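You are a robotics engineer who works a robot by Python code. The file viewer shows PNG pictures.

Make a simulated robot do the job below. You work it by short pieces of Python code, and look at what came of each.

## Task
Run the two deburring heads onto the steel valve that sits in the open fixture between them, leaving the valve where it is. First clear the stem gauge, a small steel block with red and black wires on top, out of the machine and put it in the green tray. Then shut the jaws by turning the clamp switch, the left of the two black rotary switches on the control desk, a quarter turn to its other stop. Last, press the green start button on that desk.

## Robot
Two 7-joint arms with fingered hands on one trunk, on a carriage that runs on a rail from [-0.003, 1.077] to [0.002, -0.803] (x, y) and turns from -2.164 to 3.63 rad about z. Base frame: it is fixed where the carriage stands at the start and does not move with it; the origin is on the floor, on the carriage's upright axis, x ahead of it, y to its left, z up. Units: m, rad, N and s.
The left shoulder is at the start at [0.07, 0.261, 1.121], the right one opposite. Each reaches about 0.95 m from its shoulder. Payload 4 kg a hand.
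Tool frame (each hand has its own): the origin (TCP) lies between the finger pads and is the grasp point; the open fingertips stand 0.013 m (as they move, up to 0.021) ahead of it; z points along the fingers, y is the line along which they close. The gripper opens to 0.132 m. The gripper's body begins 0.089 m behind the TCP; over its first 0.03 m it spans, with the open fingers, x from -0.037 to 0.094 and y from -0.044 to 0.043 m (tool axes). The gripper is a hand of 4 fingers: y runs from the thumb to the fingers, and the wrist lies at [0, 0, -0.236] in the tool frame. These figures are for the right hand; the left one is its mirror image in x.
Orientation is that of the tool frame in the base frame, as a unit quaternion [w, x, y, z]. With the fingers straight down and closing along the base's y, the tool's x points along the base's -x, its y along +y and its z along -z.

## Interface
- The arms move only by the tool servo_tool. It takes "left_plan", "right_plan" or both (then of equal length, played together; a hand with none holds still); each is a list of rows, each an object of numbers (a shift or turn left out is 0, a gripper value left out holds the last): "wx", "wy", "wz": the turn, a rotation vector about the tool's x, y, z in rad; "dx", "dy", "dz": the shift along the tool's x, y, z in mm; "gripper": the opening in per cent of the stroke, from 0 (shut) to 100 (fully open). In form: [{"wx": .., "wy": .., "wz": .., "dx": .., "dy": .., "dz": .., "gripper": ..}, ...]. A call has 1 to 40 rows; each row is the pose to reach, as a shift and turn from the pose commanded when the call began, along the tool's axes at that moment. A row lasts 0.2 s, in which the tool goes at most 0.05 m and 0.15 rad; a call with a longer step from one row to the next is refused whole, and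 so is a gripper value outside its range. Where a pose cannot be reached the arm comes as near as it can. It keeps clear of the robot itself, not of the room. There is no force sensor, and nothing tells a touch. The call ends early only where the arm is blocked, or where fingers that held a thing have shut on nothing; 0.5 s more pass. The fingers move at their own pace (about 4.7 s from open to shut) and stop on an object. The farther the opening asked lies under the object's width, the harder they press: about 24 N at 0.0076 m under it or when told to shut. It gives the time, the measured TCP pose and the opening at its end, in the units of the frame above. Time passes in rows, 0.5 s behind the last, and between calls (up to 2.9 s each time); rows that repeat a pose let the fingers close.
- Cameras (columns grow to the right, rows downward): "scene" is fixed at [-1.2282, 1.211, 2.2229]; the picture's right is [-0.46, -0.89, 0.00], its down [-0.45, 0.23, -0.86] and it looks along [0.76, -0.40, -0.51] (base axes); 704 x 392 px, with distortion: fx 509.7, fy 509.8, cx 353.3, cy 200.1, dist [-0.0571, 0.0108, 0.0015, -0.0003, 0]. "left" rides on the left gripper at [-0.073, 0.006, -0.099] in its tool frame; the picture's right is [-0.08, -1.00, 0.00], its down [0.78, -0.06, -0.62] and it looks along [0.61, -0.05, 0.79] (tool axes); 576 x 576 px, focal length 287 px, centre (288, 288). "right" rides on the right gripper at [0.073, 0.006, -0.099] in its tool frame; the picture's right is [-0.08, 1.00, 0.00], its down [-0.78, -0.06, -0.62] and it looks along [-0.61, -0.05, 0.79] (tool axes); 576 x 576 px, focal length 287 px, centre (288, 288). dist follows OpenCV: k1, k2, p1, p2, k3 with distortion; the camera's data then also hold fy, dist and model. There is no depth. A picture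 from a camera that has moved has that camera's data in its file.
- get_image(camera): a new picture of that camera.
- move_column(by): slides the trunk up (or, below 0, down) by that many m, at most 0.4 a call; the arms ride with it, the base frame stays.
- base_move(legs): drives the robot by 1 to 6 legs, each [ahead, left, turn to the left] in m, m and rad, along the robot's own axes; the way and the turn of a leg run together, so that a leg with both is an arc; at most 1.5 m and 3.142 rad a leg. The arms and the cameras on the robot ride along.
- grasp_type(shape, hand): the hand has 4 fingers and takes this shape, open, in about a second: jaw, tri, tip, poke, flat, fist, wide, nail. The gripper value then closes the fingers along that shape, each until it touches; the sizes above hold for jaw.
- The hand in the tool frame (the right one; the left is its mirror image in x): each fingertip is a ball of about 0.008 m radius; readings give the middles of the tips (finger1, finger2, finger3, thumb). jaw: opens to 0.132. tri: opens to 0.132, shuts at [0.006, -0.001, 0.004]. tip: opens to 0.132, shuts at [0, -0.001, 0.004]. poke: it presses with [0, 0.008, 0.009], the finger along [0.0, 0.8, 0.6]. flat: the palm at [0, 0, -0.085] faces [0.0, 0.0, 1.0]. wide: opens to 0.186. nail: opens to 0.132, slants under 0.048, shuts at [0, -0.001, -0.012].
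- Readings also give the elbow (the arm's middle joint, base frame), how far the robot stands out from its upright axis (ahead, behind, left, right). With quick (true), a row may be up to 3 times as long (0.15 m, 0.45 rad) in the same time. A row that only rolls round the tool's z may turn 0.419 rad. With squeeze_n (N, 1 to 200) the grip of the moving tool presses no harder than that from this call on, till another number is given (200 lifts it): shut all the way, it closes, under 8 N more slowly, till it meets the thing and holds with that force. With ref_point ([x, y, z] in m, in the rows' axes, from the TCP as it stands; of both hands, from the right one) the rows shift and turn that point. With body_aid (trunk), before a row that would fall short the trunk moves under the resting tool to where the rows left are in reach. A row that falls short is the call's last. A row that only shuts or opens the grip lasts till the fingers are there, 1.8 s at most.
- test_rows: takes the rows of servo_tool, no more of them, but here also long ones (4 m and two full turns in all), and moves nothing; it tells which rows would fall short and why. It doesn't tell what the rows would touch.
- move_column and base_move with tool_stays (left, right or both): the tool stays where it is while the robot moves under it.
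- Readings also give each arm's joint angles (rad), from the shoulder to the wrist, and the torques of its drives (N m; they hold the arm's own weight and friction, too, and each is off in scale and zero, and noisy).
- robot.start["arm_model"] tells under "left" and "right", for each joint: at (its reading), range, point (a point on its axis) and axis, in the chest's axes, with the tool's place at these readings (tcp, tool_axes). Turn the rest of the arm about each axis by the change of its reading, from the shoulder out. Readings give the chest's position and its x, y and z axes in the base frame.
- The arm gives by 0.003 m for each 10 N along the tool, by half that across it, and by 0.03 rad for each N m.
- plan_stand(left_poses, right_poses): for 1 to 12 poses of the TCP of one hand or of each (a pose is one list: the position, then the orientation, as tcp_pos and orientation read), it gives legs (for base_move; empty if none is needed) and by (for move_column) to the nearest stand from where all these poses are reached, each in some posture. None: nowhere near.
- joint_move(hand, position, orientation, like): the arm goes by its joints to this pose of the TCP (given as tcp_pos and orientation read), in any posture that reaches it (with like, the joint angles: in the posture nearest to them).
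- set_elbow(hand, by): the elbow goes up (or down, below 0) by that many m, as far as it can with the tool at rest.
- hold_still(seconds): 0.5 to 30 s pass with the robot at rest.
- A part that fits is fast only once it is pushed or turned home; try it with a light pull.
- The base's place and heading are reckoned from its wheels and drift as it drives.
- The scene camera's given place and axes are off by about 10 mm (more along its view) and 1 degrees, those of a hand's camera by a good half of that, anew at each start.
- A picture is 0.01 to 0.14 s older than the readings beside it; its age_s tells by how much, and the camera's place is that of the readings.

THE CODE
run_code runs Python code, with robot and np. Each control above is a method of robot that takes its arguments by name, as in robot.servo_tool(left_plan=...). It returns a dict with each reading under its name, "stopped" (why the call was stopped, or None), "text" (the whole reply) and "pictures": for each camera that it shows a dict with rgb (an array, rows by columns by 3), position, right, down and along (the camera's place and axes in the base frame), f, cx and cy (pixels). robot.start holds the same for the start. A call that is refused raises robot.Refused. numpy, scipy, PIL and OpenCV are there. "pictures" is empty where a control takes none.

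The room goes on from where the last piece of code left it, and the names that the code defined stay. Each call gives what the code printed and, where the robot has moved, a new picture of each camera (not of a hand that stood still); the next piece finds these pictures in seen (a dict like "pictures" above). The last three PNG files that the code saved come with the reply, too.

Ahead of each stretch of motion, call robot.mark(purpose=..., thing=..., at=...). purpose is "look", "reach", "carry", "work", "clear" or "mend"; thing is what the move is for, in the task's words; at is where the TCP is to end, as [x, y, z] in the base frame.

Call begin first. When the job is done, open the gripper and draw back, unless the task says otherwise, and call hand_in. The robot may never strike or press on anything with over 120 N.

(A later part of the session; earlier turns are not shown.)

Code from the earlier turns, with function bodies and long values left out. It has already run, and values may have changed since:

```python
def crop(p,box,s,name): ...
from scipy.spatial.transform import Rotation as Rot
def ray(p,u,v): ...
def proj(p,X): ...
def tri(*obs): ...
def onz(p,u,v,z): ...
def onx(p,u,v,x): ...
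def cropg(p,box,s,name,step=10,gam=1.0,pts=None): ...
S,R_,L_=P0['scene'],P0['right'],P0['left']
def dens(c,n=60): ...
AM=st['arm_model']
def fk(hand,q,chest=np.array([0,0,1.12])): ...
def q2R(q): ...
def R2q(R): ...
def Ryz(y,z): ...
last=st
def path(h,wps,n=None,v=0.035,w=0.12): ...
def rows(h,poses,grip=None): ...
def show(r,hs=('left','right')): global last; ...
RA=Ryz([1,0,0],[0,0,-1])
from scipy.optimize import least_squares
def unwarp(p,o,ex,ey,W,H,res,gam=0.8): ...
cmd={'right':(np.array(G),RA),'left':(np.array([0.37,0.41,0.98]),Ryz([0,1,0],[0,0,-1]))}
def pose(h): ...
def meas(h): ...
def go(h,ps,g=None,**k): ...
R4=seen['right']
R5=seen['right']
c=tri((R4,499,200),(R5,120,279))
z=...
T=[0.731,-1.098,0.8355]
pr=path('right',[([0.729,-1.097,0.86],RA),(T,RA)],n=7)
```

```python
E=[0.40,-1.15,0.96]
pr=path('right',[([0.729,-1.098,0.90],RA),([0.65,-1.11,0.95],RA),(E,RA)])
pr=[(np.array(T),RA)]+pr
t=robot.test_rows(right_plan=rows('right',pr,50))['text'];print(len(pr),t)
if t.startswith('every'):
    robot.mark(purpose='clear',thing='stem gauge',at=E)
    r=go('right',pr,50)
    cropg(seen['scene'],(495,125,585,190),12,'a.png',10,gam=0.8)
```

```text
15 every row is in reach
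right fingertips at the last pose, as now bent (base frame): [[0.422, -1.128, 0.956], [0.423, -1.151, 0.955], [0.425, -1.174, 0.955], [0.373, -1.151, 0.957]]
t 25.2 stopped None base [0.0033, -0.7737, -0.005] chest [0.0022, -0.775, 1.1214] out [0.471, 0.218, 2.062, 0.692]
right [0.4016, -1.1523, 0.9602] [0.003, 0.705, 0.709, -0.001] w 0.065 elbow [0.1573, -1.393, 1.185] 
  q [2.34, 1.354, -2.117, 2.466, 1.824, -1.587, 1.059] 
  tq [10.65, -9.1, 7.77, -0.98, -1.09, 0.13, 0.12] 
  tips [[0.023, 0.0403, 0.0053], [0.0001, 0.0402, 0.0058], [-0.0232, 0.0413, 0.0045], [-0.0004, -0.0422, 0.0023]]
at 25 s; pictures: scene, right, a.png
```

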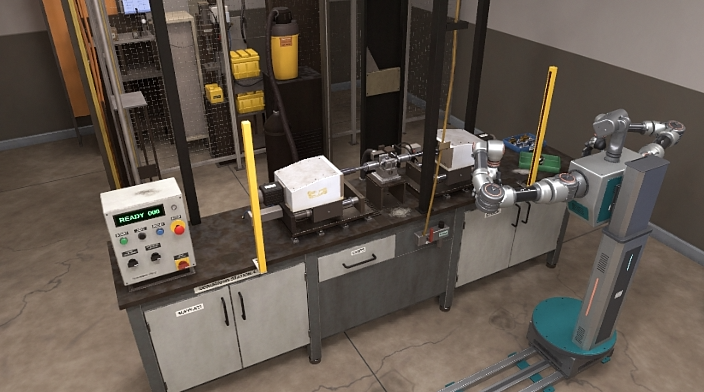

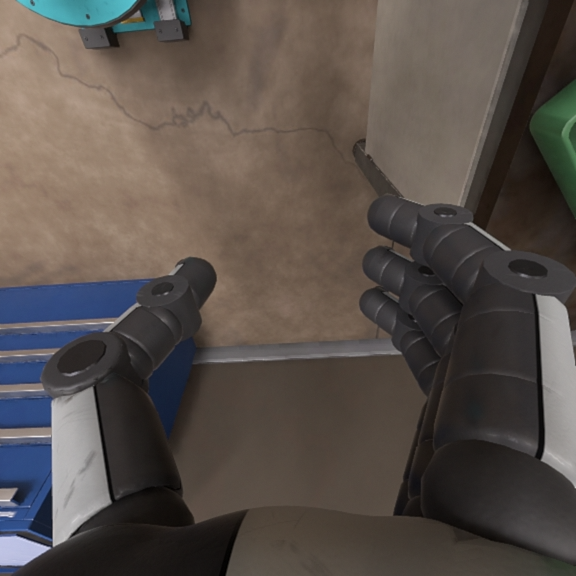

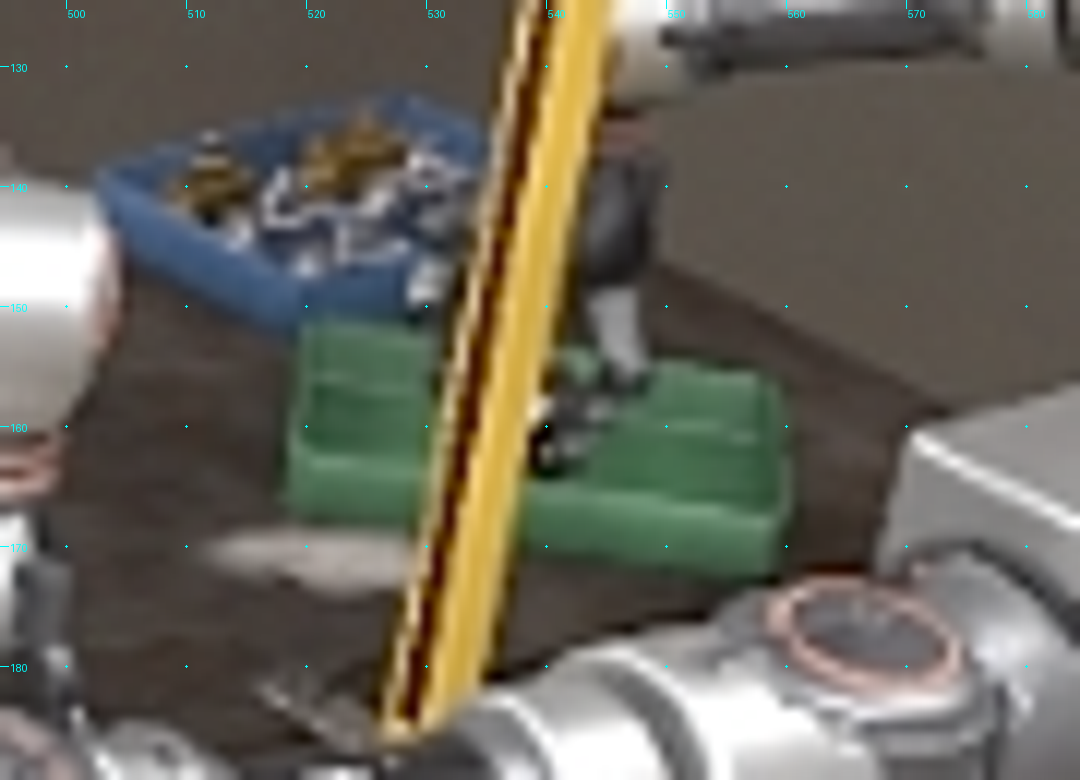

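```python
def Rsw(a):  # fingers along +x; a = roll, 0: closing axis +y (camera on top); +90: closing axis +z
    a=np.radians(a);return Ryz([0,np.cos(a),np.sin(a)],[1,0,0])
def ik(hand,p,R,q0,chest):
    rg=np.array(AM[hand]['range'])
    def f(q):
        pts,Rm=fk(hand,q,chest)
        return np.r_[(pts[-1]-p)*10,(Rot.from_matrix(Rm).inv()*R).as_rotvec()*3,(q-q0)*0.03]
    s=least_squares(f,np.clip(q0,rg[:,0]+1e-3,rg[:,1]-1e-3),bounds=(rg[:,0],rg[:,1]));return s.x,np.linalg.norm(s.fun[:6])
yb=-0.775
for rel in (0.42,0.48,0.54):
  for a in (90,-90):
    y=yb+rel
    ps=path('left',[([0.51,y,0.96],Rsw(a/2)),([0.56,y,0.96],Rsw(a)),([0.62,y,0.96],Rsw(a)),([0.62,y,0.96],Rsw(0)),([0.57,y,1.0],Rsw(0)),([0.63,y+.01,1.07],Rsw(0))],n=40)
    print(rel,a,robot.test_rows(left_plan=rows('left',ps))['text'].split('\n')[0])
    q=np.array(last['left_joint angles']);Q=[]
    for p,R in ps:
        q,e=ik('left',p,R,q,np.array([0,yb,1.12]));Q.append(q)
    print(np.array(Q)[[13,19,24,34,39]].round(2))
```

```text
0.42 90 left hand would fall short: row 9, 10, 11, 12, 13, 14, 15, 16, 17, 18, 19, 20, 21, 22, 23, 24, 25, 26, 27, 28, 29, 30, 31, 32, 33, 34, 35, 36, 37, 38, 39, 40 (row 9: joint 4 at its end (1 is at the shoulder); short by 0.003 m and 0.052 rad; another posture of the arm reaches the last pose; with body_aid the robot looks for a place from which the rows are in reach)
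[[ 2.73  2.55 -2.56  2.38 -2.5   0.61 -2.14]
 [ 2.82  2.56 -2.57  2.29 -2.38  0.6  -3.  ]
 [ 2.97  2.57 -2.57  2.15 -2.21  0.69 -2.98]
 [ 2.97  2.57 -2.57  2.15 -2.21  0.69 -1.74]
 [ 0.21  1.32 -0.03  2.19 -2.86  0.69 -0.47]]
0.42 -90 left hand would fall short: row 15, 16, 17, 18, 19, 20, 21, 22, 23, 24, 25, 26, 27, 28, 29, 30, 31, 32, 33, 34, 35, 36, 37, 38, 39, 40 (row 15: joint 3, 5 at its end (1 is at the shoulder); short by 0.004 m and 0.035 rad; another posture of the arm reaches the last pose; with body_aid the robot looks for a place from which the rows are in reach)
[[ 2.51  2.2  -2.53  2.43 -2.86  0.52  0.01]
 [ 2.58  2.14 -2.57  2.34 -2.86  0.47  0.75]
 [ 2.55  1.8  -2.57  2.21 -2.86  0.46  0.8 ]
 [ 2.55  1.81 -2.57  2.21 -2.86  0.46 -0.45]
 [ 0.21  1.32 -0.03  2.19 -2.86  0.69 -0.47]]
0.48 90 left hand would fall short: row 21, 22, 23, 24, 25, 26, 27, 28, 29, 30, 31, 32, 33, 34, 35, 36, 40 (row 21: joint 3, 5 at its end (1 is at the shoulder); short by 0.015 m and 0.087 rad; another posture of the arm reaches the last pose; with body_aid the robot looks for a place from which the rows are in reach)
[[ 2.34  2.16 -2.36  2.33 -2.86  0.41 -1.43]
 [ 2.59  2.15 -2.57  2.2  -2.86  0.35 -2.22]
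 [ 2.55  1.86 -2.57  2.09 -2.86  0.33 -1.74]
 [ 2.56  1.87 -2.57  2.09 -2.86  0.34 -0.52]
 [ 2.68  1.67 -2.57  2.09 -2.86  0.48 -0.33]]
0.48 -90 left hand would fall short: row 21, 22, 23, 24, 25, 26, 27, 28, 29, 30, 31, 32, 33, 34, 35, 36, 40 (row 21: joint 3, 5 at its end (1 is at the shoulder); short by 0.015 m and 0.087 rad; another posture of the arm reaches the last pose; with body_aid the robot looks for a place from which the rows are in reach)
[[ 2.43  2.25 -2.41  2.23 -2.44  0.31 -0.4 ]
 [ 2.59  2.15 -2.57  2.2  -2.86  0.35  0.73]
 [ 2.55  1.86 -2.57  2.09 -2.86  0.33  0.73]
 [ 2.56  1.87 -2.57  2.09 -2.86  0.34 -0.52]
 [ 2.68  1.67 -2.57  2.09 -2.86  0.48 -0.33]]
0.54 90 left hand would fall short: row 22, 23, 24, 25, 26, 27, 28, 29, 30, 31, 32, 33, 34, 35 (row 22: joint 3, 5 at its end (1 is at the shoulder); short by 0.03 m and 0.0 rad; another posture of the arm reaches the last pose; with body_aid the robot looks for a place from which the rows are in reach)
[[ 2.14  2.1  -2.19  2.19 -2.86  0.23 -1.33]
 [ 2.42  2.06 -2.43  2.07 -2.86  0.19 -2.12]
 [ 2.55  1.87 -2.57  1.95 -2.86  0.2  -1.76]
 [ 2.56  1.88 -2.57  1.95 -2.86  0.2  -0.53]
 [ 2.45  1.71 -2.34  1.92 -2.73  0.29 -0.49]]
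0.54 -90 every row is in reach
[[ 2.11  2.07 -2.37  2.01 -1.56 -0.12 -1.18]
 [ 2.19  1.9  -2.57  1.92 -1.39 -0.35 -0.58]
 [ 2.03  1.56 -2.57  1.76 -1.25 -0.57 -0.7 ]
 [ 2.03  1.58 -2.56  1.77 -1.25 -0.56 -1.95]
 [ 2.    1.65 -2.23  1.84 -0.89 -0.3  -2.33]]
at 25 s; pictures: scene
```

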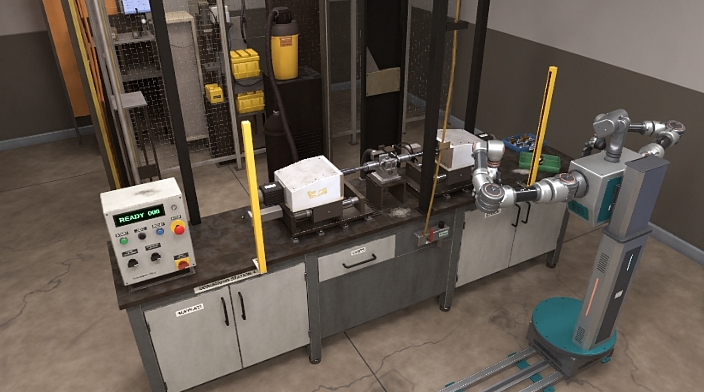

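```python
rg=np.array(AM['left']['range']);ch=np.array([0,0,1.12])
def ike(p,R,q0,ez,hand='left',chest=ch):
    def f(q):
        pts,Rm=fk(hand,q,chest)
        return np.r_[(pts[-1]-p)*10,(Rot.from_matrix(Rm).inv()*R).as_rotvec()*3,(pts[3][2]-ez)*1.0,(q-q0)*0.003]
    s=least_squares(f,np.clip(q0,rg[:,0]+1e-3,rg[:,1]-1e-3),bounds=(rg[:,0],rg[:,1]));return s.x,np.linalg.norm(s.fun[:6])
qn=np.array(last['left_joint angles']);print(qn)
for rel in (0.45,0.52,0.58):
    for ez in (1.0,0.92,0.85):
        q,e=ike(np.array([0.52,rel,0.96]),Rsw(0),np.array([0.8,1.2,-1.0,2.2,-2.2,0.6,-1]),ez)
        out=[q]
        for p,a in(([0.62,rel,0.96],0),([0.63,rel+.01,1.07],0)):
            qq,e2=ik('left',np.array(p),Rsw(a),out[-1],ch);out.append(qq)
        print(rel,ez,round(e,3),fk('left',q,ch)[0][3].round(2));print(np.array(out).round(2))
```

```text
[ 1.686  1.477 -1.401  2.105 -1.414  1.808 -0.923]
0.45 1.0 0.018 [-0.03  0.57  0.93]
[[-0.6   0.91  0.61  2.33 -2.86  0.41 -0.79]
 [-0.13  0.95  0.23  2.08 -2.86  0.45 -0.86]
 [ 0.04  1.17  0.24  2.1  -2.64  0.6  -0.83]]
0.45 0.92 0.0 [-0.03  0.56  0.92]
[[-0.58  0.88  0.6   2.32 -2.83  0.41 -0.84]
 [-0.13  0.94  0.23  2.08 -2.84  0.45 -0.89]
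 [ 0.04  1.15  0.25  2.09 -2.63  0.6  -0.86]]
0.45 0.85 0.0 [-0.03  0.5   0.85]
[[-0.44  0.65  0.58  2.23 -2.36  0.42 -1.5 ]
 [-0.07  0.67  0.34  2.   -2.44  0.47 -1.52]
 [ 0.14  0.79  0.38  2.05 -2.4   0.74 -1.42]]
0.52 1.0 0.005 [-0.05  0.59  0.98]
[[ 2.33  2.13 -2.35  2.18 -2.86  0.22 -0.66]
 [ 2.55  1.88 -2.57  2.   -2.86  0.25 -0.52]
 [ 2.62  1.72 -2.5   1.98 -2.76  0.36 -0.48]]
0.52 0.92 0.0 [-0.04  0.56  0.92]
[[ 2.51  2.28 -2.48  2.05 -2.07  0.16 -1.62]
 [ 2.55  1.88 -2.57  2.   -2.86  0.25 -0.52]
 [ 2.62  1.72 -2.5   1.98 -2.76  0.36 -0.48]]
0.52 0.85 0.0 [-0.03  0.5   0.85]
[[ 2.7   2.5  -2.5   2.03 -1.81  0.35 -2.06]
 [ 2.55  1.88 -2.57  2.   -2.86  0.25 -0.53]
 [ 2.62  1.72 -2.5   1.98 -2.76  0.36 -0.48]]
0.58 1.0 0.002 [-0.05  0.6   1.01]
[[ 2.2   2.07 -2.26  1.97 -2.57 -0.   -0.88]
 [ 2.54  1.86 -2.57  1.84 -2.86  0.11 -0.52]
 [ 2.25  1.7  -2.18  1.78 -2.48  0.13 -0.73]]
0.58 0.92 0.019 [-0.05  0.6   1.01]
[[ 2.21  2.08 -2.28  1.97 -2.55 -0.   -0.91]
 [ 2.54  1.86 -2.57  1.84 -2.86  0.11 -0.52]
 [ 2.25  1.7  -2.18  1.78 -2.48  0.13 -0.73]]
0.58 0.85 0.035 [-0.05  0.6   1.  ]
[[ 2.23  2.09 -2.29  1.97 -2.52 -0.   -0.95]
 [ 2.54  1.86 -2.57  1.84 -2.86  0.11 -0.52]
 [ 2.25  1.7  -2.18  1.78 -2.48  0.13 -0.73]]
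at 25 s; pictures: none, as the robot has not moved
```

```python
for h in (0.12,0.2):
 for rel in (0.41,0.48):
  for a in (90,-90):
    y=yb+rel
    ps=path('left',[([0.50,y,0.96-h],Rsw(0)),([0.57,y,0.96-h],Rsw(a)),([0.62,y,0.96-h],Rsw(a)),([0.62,y,0.96-h],Rsw(0)),([0.57,y,1.0-h],Rsw(0)),([0.63,y+.01,1.07-h],Rsw(0))],n=40)
    print(h,rel,a,robot.test_rows(left_plan=rows('left',ps))['text'].split('\n')[0])
    q=np.array(last['left_joint angles']);Q=[]
    for p,R in ps:
        q,e=ik('left',p,R,q,np.array([0,yb,1.12]));Q.append(q)
    print(np.array(Q)[[12,23,34,39]].round(2))
```

```text
0.12 0.41 90 left hand would fall short: row 10, 11, 12, 13, 14, 15, 16, 17, 18, 19, 20, 21, 22, 23, 24, 25, 26, 27, 28, 29, 30, 31, 32, 33, 34, 35, 36, 37, 38, 39, 40 (row 10: joint 3, 5 at its end (1 is at the shoulder); short by 0.014 m and 0.14 rad; another posture of the arm reaches the last pose; with body_aid the robot looks for a place from which the rows are in reach)
[[ 2.36  2.36 -2.57  2.28 -2.86  0.2  -1.05]
 [ 2.39  1.92 -2.57  2.15 -2.86  0.28 -2.14]
 [ 2.39  1.9  -2.57  2.15 -2.86  0.28 -0.58]
 [ 2.53  1.75 -2.57  2.18 -2.86  0.44 -0.4 ]]
0.12 0.41 -90 left hand would fall short: row 10, 11, 12, 13, 14, 15, 16, 17, 18, 19, 20, 21, 22, 23, 24, 25, 26, 27, 28, 29, 30, 31, 32, 33, 34, 35, 36, 37, 38, 39, 40 (row 10: joint 3, 5 at its end (1 is at the shoulder); short by 0.014 m and 0.14 rad; another posture of the arm reaches the last pose; with body_aid the robot looks for a place from which the rows are in reach)
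[[ 2.36  2.36 -2.57  2.28 -2.86  0.2  -0.77]
 [ 2.39  1.92 -2.57  2.15 -2.86  0.28  1.  ]
 [ 2.39  1.9  -2.57  2.15 -2.86  0.28 -0.52]
 [ 2.53  1.75 -2.57  2.18 -2.86  0.44 -0.4 ]]
0.12 0.48 90 left hand would fall short: row 11, 12, 13, 14, 15, 16, 17, 18, 19, 20, 21, 22, 23, 24, 25, 26, 27, 28, 29, 30, 31, 32, 33, 34, 35, 36, 37, 38, 39, 40 (row 11: joint 3, 5 at its end (1 is at the shoulder); short by 0.006 m and 0.07 rad; another posture of the arm reaches the last pose; with body_aid the robot looks for a place from which the rows are in reach)
[[ 2.38  2.33 -2.57  2.12 -2.86  0.07 -1.04]
 [ 2.4   1.96 -2.57  2.02 -2.86  0.16 -2.17]
 [ 2.4   1.94 -2.57  2.02 -2.86  0.16 -0.62]
 [ 2.53  1.83 -2.57  2.04 -2.86  0.3  -0.48]]
0.12 0.48 -90 left hand would fall short: row 11, 12, 13, 14, 15, 16, 17, 18, 19, 20, 21, 22, 23, 24, 25, 26, 27, 28, 29, 30, 31, 32, 33, 34, 35, 36, 37, 38, 39, 40 (row 11: joint 3, 5 at its end (1 is at the shoulder); short by 0.006 m and 0.07 rad; another posture of the arm reaches the last pose; with body_aid the robot looks for a place from which the rows are in reach)
[[ 2.38  2.33 -2.57  2.12 -2.86  0.07 -0.75]
 [ 2.4   1.96 -2.57  2.02 -2.86  0.16  0.97]
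 [ 2.4   1.94 -2.57  2.02 -2.86  0.17 -0.56]
 [ 2.53  1.83 -2.57  2.04 -2.86  0.3  -0.48]]
0.2 0.41 90 left hand would fall short: row 8, 9, 10, 11, 12, 13, 14, 15, 16, 17, 18, 19, 20, 21, 22, 23, 24, 25, 26, 27, 28, 29, 30, 31, 32, 33, 34, 35, 36, 37, 38, 39, 40 (row 8: joint 5 at its end (1 is at the shoulder); short by 0.012 m and 0.07 rad; another posture of the arm reaches the last pose; with body_aid the robot looks for a place from which the rows are in reach)
[[ 2.26  2.33 -2.57  2.2  -2.86  0.09 -1.04]
 [ 2.29  1.92 -2.57  2.1  -2.86  0.19 -2.15]
 [ 2.29  1.89 -2.57  2.09 -2.86  0.19 -0.59]
 [ 2.43  1.84 -2.57  2.13 -2.86  0.31 -0.49]]
0.2 0.41 -90 left hand would fall short: row 8, 9, 10, 11, 12, 13, 14, 15, 16, 17, 18, 19, 20, 21, 22, 23, 24, 25, 26, 27, 28, 29, 30, 31, 32, 33, 34, 35, 36, 37, 38, 39, 40 (row 8: joint 5 at its end (1 is at the shoulder); short by 0.012 m and 0.07 rad; another posture of the arm reaches the last pose; with body_aid the robot looks for a place from which the rows are in reach)
[[ 2.26  2.33 -2.57  2.2  -2.86  0.09 -0.76]
 [ 2.29  1.92 -2.57  2.1  -2.86  0.19  0.99]
 [ 2.29  1.89 -2.57  2.09 -2.86  0.19 -0.53]
 [ 2.43  1.84 -2.57  2.13 -2.86  0.31 -0.49]]
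0.2 0.48 90 left hand would fall short: row 9, 10, 11, 12, 13, 14, 15, 16, 17, 18, 19, 20, 21, 22, 23, 24, 25, 26, 27, 28, 29, 30, 31, 32, 33, 34, 35, 36, 37, 38, 39, 40 (row 9: joint 3, 5 at its end (1 is at the shoulder); short by 0.009 m and 0.07 rad; another posture of the arm reaches the last pose; with body_aid the robot looks for a place from which the rows are in reach)
[[ 2.29  2.32 -2.57  2.06 -2.86 -0.02 -1.03]
 [ 2.3   1.96 -2.57  1.98 -2.86  0.09 -2.18]
 [ 2.3   1.94 -2.57  1.97 -2.86  0.09 -0.63]
 [ 2.43  1.89 -2.57  2.   -2.86  0.19 -0.54]]
0.2 0.48 -90 left hand would fall short: row 9, 10, 11, 12, 13, 14, 15, 16, 17, 18, 19, 20, 21, 22, 23, 24, 25, 26, 27, 28, 29, 30, 31, 32, 33, 34, 35, 36, 37, 38, 39, 40 (row 9: joint 3, 5 at its end (1 is at the shoulder); short by 0.009 m and 0.07 rad; another posture of the arm reaches the last pose; with body_aid the robot looks for a place from which the rows are in reach)
[[ 2.29  2.32 -2.57  2.06 -2.86 -0.02 -0.75]
 [ 2.3   1.96 -2.57  1.98 -2.86  0.09  0.96]
 [ 2.3   1.94 -2.57  1.97 -2.86  0.09 -0.56]
 [ 2.43  1.89 -2.57  2.   -2.86  0.19 -0.54]]
at 25 s; pictures: scene
```

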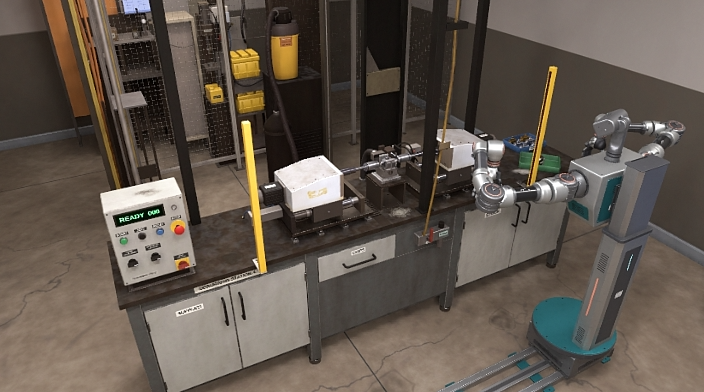

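```python
import time
rng=np.random.default_rng(0)
def ik0(p,R,q0,hand='left',chest=ch,w=0.01):
    def f(q):
        pts,Rm=fk(hand,q,chest)
        return np.r_[(pts[-1]-p)*10,(Rot.from_matrix(Rm).inv()*R).as_rotvec()*3,(q-q0)*w]
    s=least_squares(f,np.clip(q0,rg[:,0]+1e-3,rg[:,1]-1e-3),bounds=(rg[:,0],rg[:,1]),max_nfev=40);return s.x,np.linalg.norm(s.fun[:6])
t0=time.time()
res={}
for h,rel in ((0,0.30),(0,0.42),(0,0.55),(0.2,0.30),(0.2,0.42)):
    sols=[]
    for k in range(22):
        q0=rng.uniform(rg[:,0]*0.8,rg[:,1]*0.8);q0[3]=2.2
        q,e=ik0(np.array([0.53,rel,0.97-h]),Rsw(0),q0)
        if e>0.004: continue
        Q=[q]
        for p in([0.62,rel,0.96-h],[0.58,rel,1.04-h],[0.63,rel+.01,1.07-h]):
            Q.append(ik0(np.array(p),Rsw(0),Q[-1],w=0.03)[0])
        Q=np.array(Q);m=np.minimum(Q-rg[:,0],rg[:,1]-Q)
        sols.append((round(float(np.delete(m,3,1).min()),2),round(float(np.abs(Q[:,5]).min()),2),round(float(np.abs(q-qn).max()),2),q.round(2),fk('left',q,ch)[0][3].round(2)))
    sols.sort(key=lambda s:-s[0]);res[h,rel]=sols
    print(h,rel,round(time.time()-t0))
    for s in sols[:7]:print('  ',*s)
```

```text
0 0.3 1
   0.66 0.74 3.27 [-0.17  0.45 -0.29  2.46 -0.51 -0.79  2.35] [0.04 0.42 0.78]
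   0.5 0.74 2.75 [-0.17  0.11 -0.15  2.51 -0.24 -0.79  1.82] [0.04 0.3  0.75]
   0.5 0.74 2.75 [-0.16  0.11 -0.15  2.51 -0.24 -0.79  1.82] [0.04 0.3  0.75]
   0.5 0.74 2.74 [-0.16  0.11 -0.15  2.51 -0.24 -0.79  1.82] [0.04 0.3  0.75]
   0.5 0.74 2.75 [-0.17  0.11 -0.15  2.51 -0.24 -0.79  1.82] [0.04 0.3  0.75]
   0.12 0.77 1.82 [-0.13 -0.08  0.42  2.44 -2.55  0.82 -2.02] [0.05 0.25 0.75]
   0.12 0.76 1.82 [-0.13 -0.05  0.41  2.45 -2.56  0.82 -1.98] [0.05 0.25 0.75]
0 0.42 3
   0.81 0.57 3.08 [-0.32  0.53  0.13  2.42 -0.05 -0.58  2.16] [-0.    0.45  0.81]
   0.77 0.57 3.12 [-0.33  0.55  0.13  2.41 -0.08 -0.57  2.2 ] [-0.    0.46  0.81]
   0.72 0.68 2.7 [-0.23  0.33  0.21  2.47  0.21 -0.69  1.78] [0.02 0.39 0.77]
   0.72 0.68 2.7 [-0.23  0.33  0.21  2.47  0.21 -0.69  1.78] [0.02 0.39 0.77]
   0.48 0.84 2.7 [-0.1   0.08  0.35  2.51  0.44 -0.89  1.4 ] [0.06 0.3  0.75]
   0.47 0.84 2.7 [-0.09  0.07  0.35  2.51  0.45 -0.9   1.39] [0.07 0.3  0.75]
   0.47 0.84 2.7 [-0.09  0.07  0.35  2.51  0.44 -0.89  1.39] [0.06 0.3  0.75]
0 0.55 5
   0.75 0.33 2.55 [ 0.57  1.81 -1.28  1.95 -1.34 -0.74 -1.79] [0.05 0.63 1.18]
   0.65 0.89 2.76 [-0.02  0.25  0.7   2.31  0.91 -0.95  1.19] [0.09 0.37 0.76]
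   0.61 0.94 2.82 [ 0.02  0.21  0.73  2.31  0.92 -1.01  1.15] [0.1  0.36 0.76]
   0.59 0.96 2.84 [ 0.04  0.19  0.75  2.31  0.92 -1.04  1.13] [0.11 0.35 0.76]
   0.59 0.96 2.84 [ 0.04  0.19  0.74  2.31  0.92 -1.03  1.14] [0.11 0.35 0.76]
   0.5 0.28 2.31 [ 1.55  1.83 -2.06  1.94 -1.42 -0.5  -1.88] [0.   0.63 1.11]
   0.49 0.94 2.34 [ 0.08  0.2   0.93  1.95 -1.91  1.04 -2.44] [0.12 0.36 0.76]
0.2 0.3 6
   0.5 1.19 3.25 [ 0.9   1.   -2.07  1.89 -1.06 -1.44 -2.38] [0.24 0.56 0.97]
   0.48 1.16 3.2 [ 0.8   1.02 -1.95  1.89 -1.09 -1.39 -2.4 ] [0.22 0.56 0.96]
   0.37 0.0 3.17 [-0.37 -0.03 -0.01  1.94 -0.71  0.    2.25] [-0.04  0.25  0.76]
   0.35 1.03 3.03 [ 0.47  1.04 -1.52  1.88 -1.19 -1.22 -2.49] [0.17 0.57 0.93]
   0.35 0.09 2.63 [-0.38 -0.05 -0.04  2.04 -0.2  -0.09  1.71] [-0.04  0.24  0.76]
   0.33 1.02 3.01 [ 0.44  1.03 -1.48  1.88 -1.2  -1.2  -2.5 ] [0.16 0.57 0.92]
   0.33 0.12 2.48 [-0.38 -0.06 -0.03  2.07 -0.05 -0.12  1.56] [-0.04  0.24  0.76]
0.2 0.42 8
   0.76 0.88 2.98 [ 0.71  1.26 -1.79  1.78 -1.26 -1.17 -2.12] [0.16 0.61 1.01]
   0.64 0.03 2.75 [-0.39  0.24  0.1   1.98  0.01 -0.03  1.82] [-0.04  0.35  0.77]
   0.64 0.01 2.98 [-0.38  0.24  0.1   1.93 -0.22  0.01  2.05] [-0.04  0.35  0.77]
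   0.62 0.1 2.43 [-0.39  0.22  0.12  2.04  0.31 -0.1   1.51] [-0.04  0.35  0.77]
   0.59 0.92 3.03 [ 0.86  1.25 -1.98  1.78 -1.23 -1.22 -2.1 ] [0.17 0.61 1.02]
   0.53 0.17 2.17 [-0.38  0.18  0.17  2.09  0.56 -0.17  1.24] [-0.04  0.33  0.77]
   0.49 0.94 3.06 [ 0.94  1.24 -2.08  1.78 -1.21 -1.25 -2.09] [0.18 0.6  1.02]
at 25 s; pictures: none, as the robot has not moved
```

```python
for rel in (0.50,0.55):
  for ez in (1.13,1.18):
    q,e=ike(np.array([0.52,rel,0.96]),Rsw(-90),np.array([0.9,1.81,-1.5,1.95,-1.34,-0.7,-0.2]),ez)
    print(rel,ez,e.round(4),q.round(2))
    Q=[q]
    for p,a in(([0.62,rel,0.96],-90),([0.62,rel,0.96],-180),([0.58,rel,1.0],-180),([0.63,rel+.01,1.07],-180)):
        Q.append(ik0(np.array(p),Rsw(a),Q[-1],w=0.03)[0])
    print(np.array(Q[1:]).round(2))
    print([fk('left',qn+(q-qn)*s,ch)[0][-1].round(2).tolist() for s in np.linspace(0,1,8)])
```

```text
0.5 1.13 0.0 [ 1.13  1.76 -1.82  2.08 -1.23 -0.73 -0.5 ]
[[ 1.19  1.53 -1.76  1.86 -1.09 -0.65 -0.57]
 [ 1.17  1.53 -1.73  1.86 -1.09 -0.64  1.  ]
 [ 1.18  1.67 -1.7   2.02 -1.04 -0.61  0.93]
 [ 1.27  1.61 -1.57  1.96 -0.74 -0.46  0.68]]
[[0.37, 0.41, 0.98], [0.41, 0.37, 0.95], [0.45, 0.34, 0.93], [0.48, 0.33, 0.93], [0.52, 0.35, 0.93], [0.54, 0.38, 0.94], [0.54, 0.44, 0.95], [0.52, 0.5, 0.96]]
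0.5 1.18 0.0 [ 0.24  1.8  -1.06  2.08 -1.2  -0.91 -0.39]
[[ 0.41  1.52 -0.95  1.86 -1.09 -0.61 -0.6 ]
 [-0.2   0.98 -0.    1.93 -0.59 -0.3  -0.03]
 [-0.43  1.06  0.2   2.1  -0.5  -0.36 -0.04]
 [-0.22  1.31  0.07  2.03 -0.34 -0.42  0.05]]
[[0.37, 0.41, 0.98], [0.41, 0.37, 0.94], [0.45, 0.34, 0.92], [0.48, 0.34, 0.92], [0.51, 0.36, 0.92], [0.53, 0.4, 0.93], [0.54, 0.45, 0.94], [0.52, 0.5, 0.96]]
0.55 1.13 0.0 [ 1.25  1.81 -1.86  1.95 -1.43 -0.61 -0.26]
[[ 1.3   1.57 -1.82  1.73 -1.3  -0.54 -0.32]
 [ 1.3   1.57 -1.82  1.73 -1.3  -0.54  1.25]
 [ 1.32  1.72 -1.77  1.88 -1.27 -0.47  1.2 ]
 [ 1.39  1.65 -1.64  1.8  -1.03 -0.29  1.01]]
[[0.37, 0.41, 0.98], [0.41, 0.38, 0.95], [0.46, 0.37, 0.93], [0.5, 0.38, 0.92], [0.53, 0.4, 0.92], [0.55, 0.44, 0.93], [0.54, 0.49, 0.94], [0.52, 0.55, 0.96]]
0.55 1.18 0.0 [ 0.5   1.82 -1.27  1.95 -1.36 -0.8  -0.2 ]
[[ 0.62  1.57 -1.15  1.73 -1.3  -0.54 -0.32]
 [ 0.63  1.57 -1.15  1.73 -1.3  -0.54  1.25]
 [ 0.63  1.73 -1.17  1.88 -1.26 -0.57  1.28]
 [ 0.71  1.67 -1.    1.8  -1.09 -0.33  1.12]]
[[0.37, 0.41, 0.98], [0.41, 0.38, 0.94], [0.46, 0.37, 0.92], [0.5, 0.37, 0.91], [0.53, 0.4, 0.91], [0.54, 0.45, 0.92], [0.54, 0.5, 0.93], [0.52, 0.55, 0.96]]
at 25 s; pictures: none, as the robot has not moved
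```

```python
robot.mark(purpose='reach',thing='clamp switch',at=[0.37,1.13,0.98])
r=robot.base_move(legs=[[0,1.5,0]]);show(r)
```

```text
t 32.7 stopped None base [-0.0012, 0.7046, -0.008] chest [-0.0024, 0.7047, 1.1209] out [0.471, 0.218, 0.699, 1.719]
left [0.3686, 1.1122, 0.9807] [-0.001, 0.004, 1.0, 0.001] w 0.132 elbow [0.1367, 1.3341, 1.1324] 
  q [1.686, 1.477, -1.401, 2.105, -1.414, 1.808, -0.923] 
  tq [9.35, -3.44, 6.93, -1.99, 0.98, 0.3, 0.16] 
  tips [[-0.0235, 0.0742, 0.0048], [-0.0011, 0.0732, 0.0056], [0.0226, 0.0744, 0.0053], [-0.0004, -0.0758, 0.0048]]
right [0.3965, 0.3255, 0.9597] [0.004, 0.706, 0.708, 0.0] w 0.065 elbow [0.1524, 0.0849, 1.1823] 
  q [2.339, 1.353, -2.117, 2.464, 1.822, -1.585, 1.059] 
  tq [10.86, -9.29, 7.9, -1.28, -0.97, 0.16, 0.08] 
  tips [[0.023, 0.0403, 0.0053], [0.0001, 0.0402, 0.0058], [-0.0232, 0.0413, 0.0045], [-0.0004, -0.0422, 0.0023]]
at 33 s; pictures: scene, right, left
```

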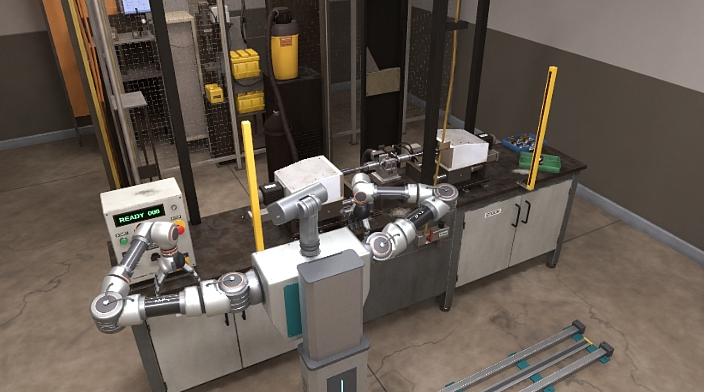

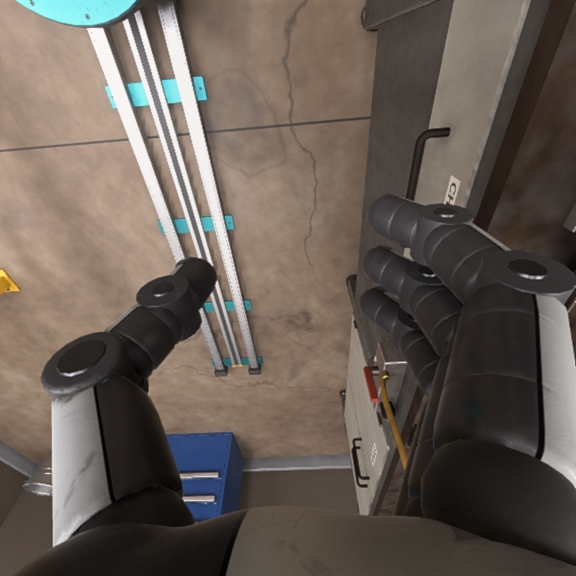

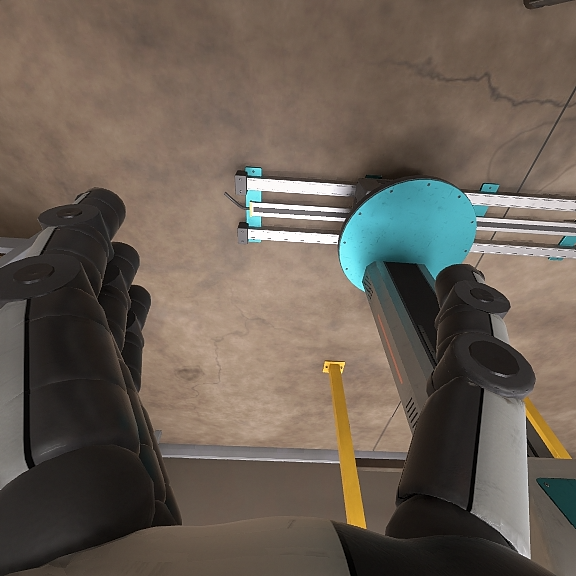

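```python
S6=seen['scene']
chn=np.array([-0.001,0.705,1.12])
Pp=np.array([0.50,1.255,0.95])
q,e=ike(Pp,Rsw(-90),np.array([1.2,1.81,-1.8,1.95,-1.4,-0.6,-0.2]),1.135,chest=chn);print(q.round(2),e)
mx=0
for s in np.linspace(0,1,20):
    pts,Rm=fk('left',qn+(q-qn)*s,chn)
    for t in ([0.03,0.085,0.013],[-0.03,0.085,0.013],[0,-0.085,0.013],[-0.1,0,-0.08]):
        mx=max(mx,(pts[-1]+Rm@t)[0])
print(mx)
if mx<0.59 and e<0.003:
    robot.mark(purpose='reach',thing='clamp switch',at=Pp.tolist())
    r=robot.joint_move(hand='left',position=Pp.tolist(),orientation=R2q(Rsw(-90)),like=q.tolist());show(r,('left',))
    cmd['left']=(Pp,Rsw(-90))
```

```text
[ 1.22  1.84 -1.88  1.97 -1.47 -0.65 -0.23] 6.012262355515959e-07
0.5733355557826828
t 36.0 stopped None base [-0.0012, 0.7048, -0.008] chest [-0.0024, 0.7052, 1.121] out [0.513, 0.219, 0.696, 1.72]
left [0.4993, 1.2553, 0.9499] [-0.498, 0.502, -0.501, 0.499] w 0.1321 elbow [0.0032, 1.3329, 1.1406] 
  q [1.18, 1.847, -1.855, 1.969, -1.468, -0.663, -0.222] 
  tq [3.53, 6.14, 7.02, 0.26, 0.77, -0.6, 0.14] 
  tips [[-0.0235, 0.0742, 0.0048], [-0.0011, 0.0732, 0.0056], [0.0226, 0.0744, 0.0053], [-0.0004, -0.0758, 0.0048]]
at 36 s; pictures: scene, left
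```

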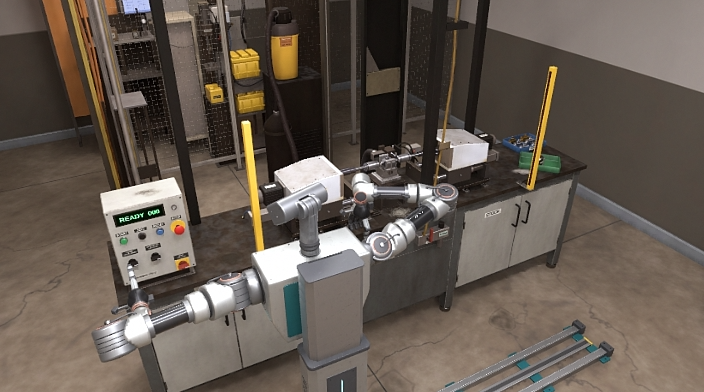

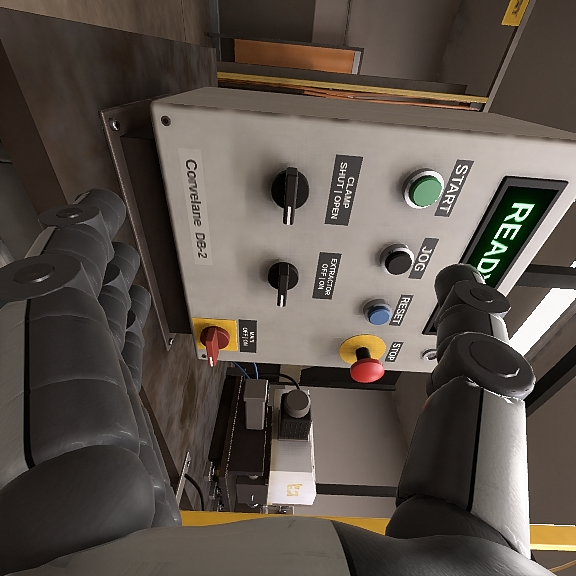

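```python
L1=seen['left'];print(L1['position'])
cropg(L1,(255,150,375,240),10,'a.png',10,gam=0.55)
cropg(L1,(390,150,480,230),10,'b.png',10,gam=0.8)
print('edge',onz(L1,0,45,0.8),onz(L1,62,195,0.8))
print('foot',onz(L1,100,111,0.8),onz(L1,168,349,0.8))
for nm,a,b in [('screwBL',(165,121),(126.3,282.8)),('screwBR',(203,357),(193.3,264)),('cornerBL',(151,101),(124.5,284.8)),('green',(427,191),(123.3,240.8)),('black',(399,263),(141.7,236)),('blue',(379,315),(159.7,231.6)),('estop',(367,372),(178.8,229.8)),('mark',(288,215),(135.5,264.5)),('mark2',(281,300),(158,258.2)),('foot',(100,111),(129,292)),('disp',(506,177),(115.2,226.7)),('disp',(569,181),(112,214.5))]:
    print(nm,tri((L1,*a),(S,*b)))
```

```text
[0.4022 1.3304 0.9446]
edge [0.5887 1.3258 0.8   ] [0.5889 1.2497 0.8   ]
foot [0.6618 1.2892 0.8   ] [0.6666 1.0004 0.8   ]
screwBL (array([0.6354, 1.2966, 0.8629]), [0.0066, 0.0066])
screwBR (array([0.6408, 1.0235, 0.8601]), [0.0031, 0.0031])
cornerBL (array([0.642 , 1.3063, 0.852 ]), [0.0055, 0.0055])
green (array([0.6376, 1.2631, 1.0651]), [0.0064, 0.0064])
black (array([0.6367, 1.1932, 1.0647]), [0.0064, 0.0064])
blue (array([0.6359, 1.1241, 1.0641]), [0.0056, 0.0056])
estop (array([0.6124, 1.0526, 1.064 ]), [0.0056, 0.0056])
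mark (array([0.6136, 1.2433, 0.9542]), [0.0066, 0.0066])
mark2 (array([0.6129, 1.156 , 0.9549]), [0.0058, 0.0058])
foot (array([0.6171, 1.2989, 0.8283]), [0.0038, 0.0038])
disp (array([0.648 , 1.2772, 1.131 ]), [0.0069, 0.0069])
disp (array([0.6497, 1.2771, 1.1864]), [0.0061, 0.0061])
at 36 s; pictures: a.png, b.png
```

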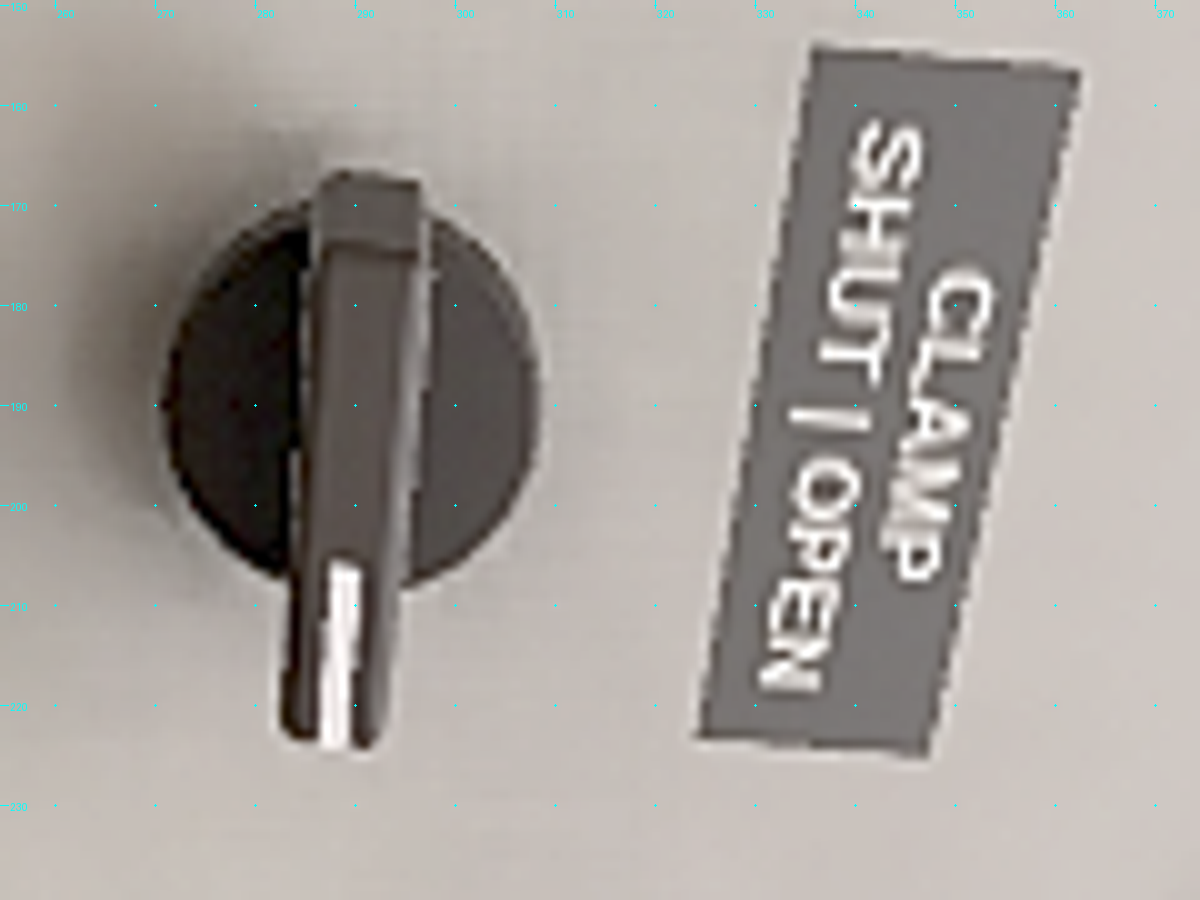

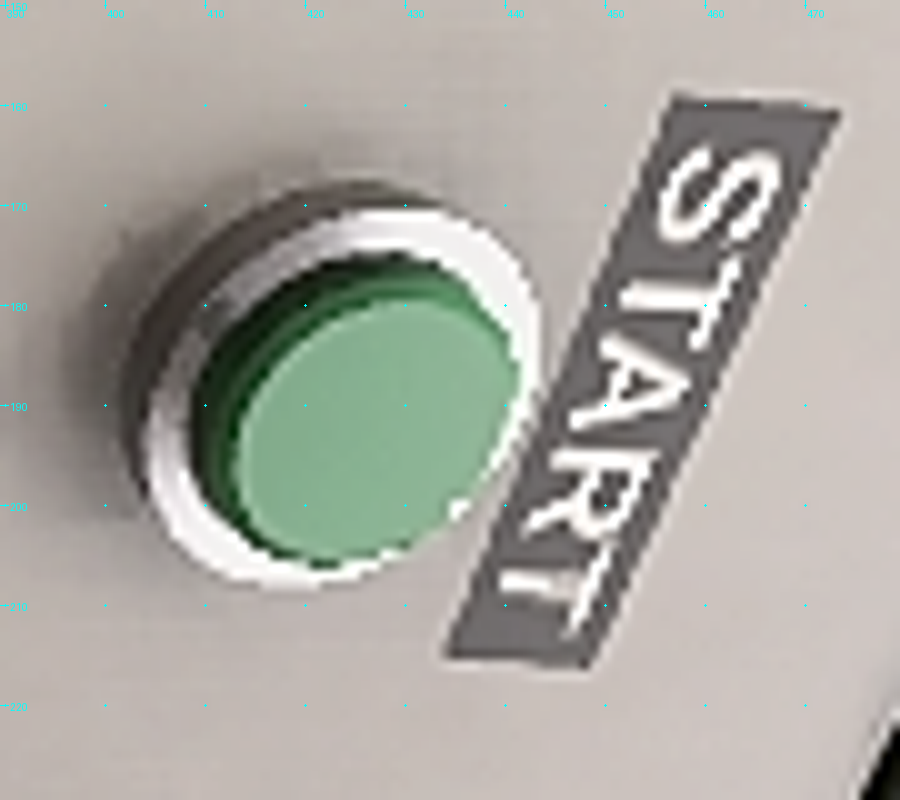

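```python
for x in (0.612,0.62):print([onx(L1,u,v,x) for u,v in[(291.5,174.5),(287.8,224),(285,190),(296.5,190)]])
print('disc',[onx(L1,u,v,0.642) for u,v in[(270.5,190),(308.5,190)]])
P1=np.array([0.578,1.254,0.949])
ps=path('left',[(P1,Rsw(-90))],n=15)
robot.mark(purpose='reach',thing='clamp switch',at=P1.tolist())
r=go('left',ps,24)
L2=None
```

```text
[array([0.612 , 1.2684, 0.9509]), array([0.612 , 1.2303, 0.9513]), array([0.612 , 1.257 , 0.9471]), array([0.612 , 1.2577, 0.9555])]
[array([0.62  , 1.266 , 0.9512]), array([0.62  , 1.2265, 0.9516]), array([0.62  , 1.2542, 0.9472]), array([0.62  , 1.2549, 0.956 ])]
disc [array([0.642 , 1.2455, 0.9354]), array([0.642 , 1.2481, 0.9671])]
t 39.3 stopped None base [-0.0012, 0.7048, -0.008] chest [-0.0024, 0.7052, 1.121] out [0.593, 0.218, 0.7, 1.72]
left [0.5784, 1.2541, 0.9486] [0.498, -0.501, 0.502, -0.499] w 0.0306 elbow [0.0682, 1.3407, 1.1198] 
  q [1.194, 1.662, -1.787, 1.819, -1.346, -0.604, -0.29] 
  tq [7.08, 5.73, 7.59, 0.14, 0.78, -0.64, 0.09] 
  tips [[-0.0229, 0.0241, 0.0048], [-0.0005, 0.0234, 0.005], [0.023, 0.0244, 0.0049], [0.0004, -0.0251, 0.004]]
at 39 s; pictures: scene, left
```

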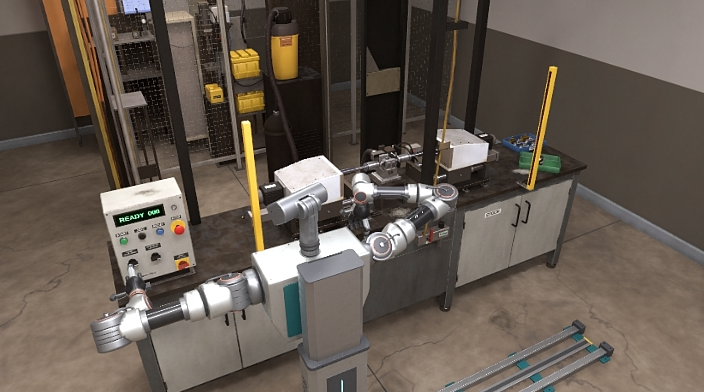

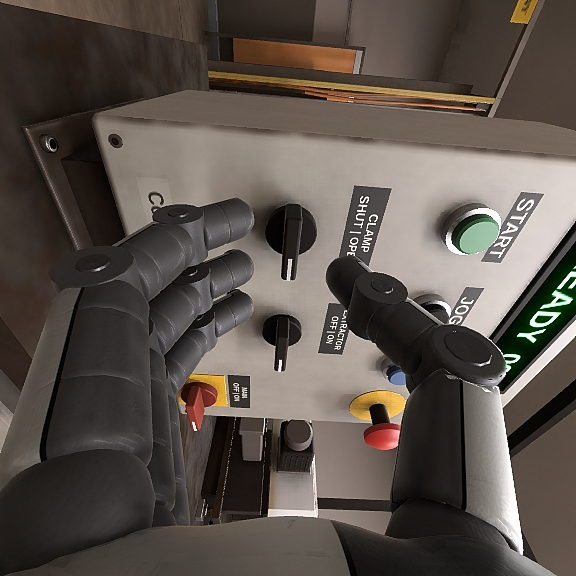

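```python
L2=seen['left'];S7=seen['scene'];print(L2['position'])
cropg(L2,(205,180,400,330),6,'a.png',10,gam=0.55)
cropg(L2,(430,180,555,275),9,'b.png',10,gam=0.8)
cropg(L2,(255,195,330,290),11,'c.png',10,gam=0.5)
```

```text
[0.4813 1.3284 0.9438]
at 39 s; pictures: a.png, b.png, c.png
```

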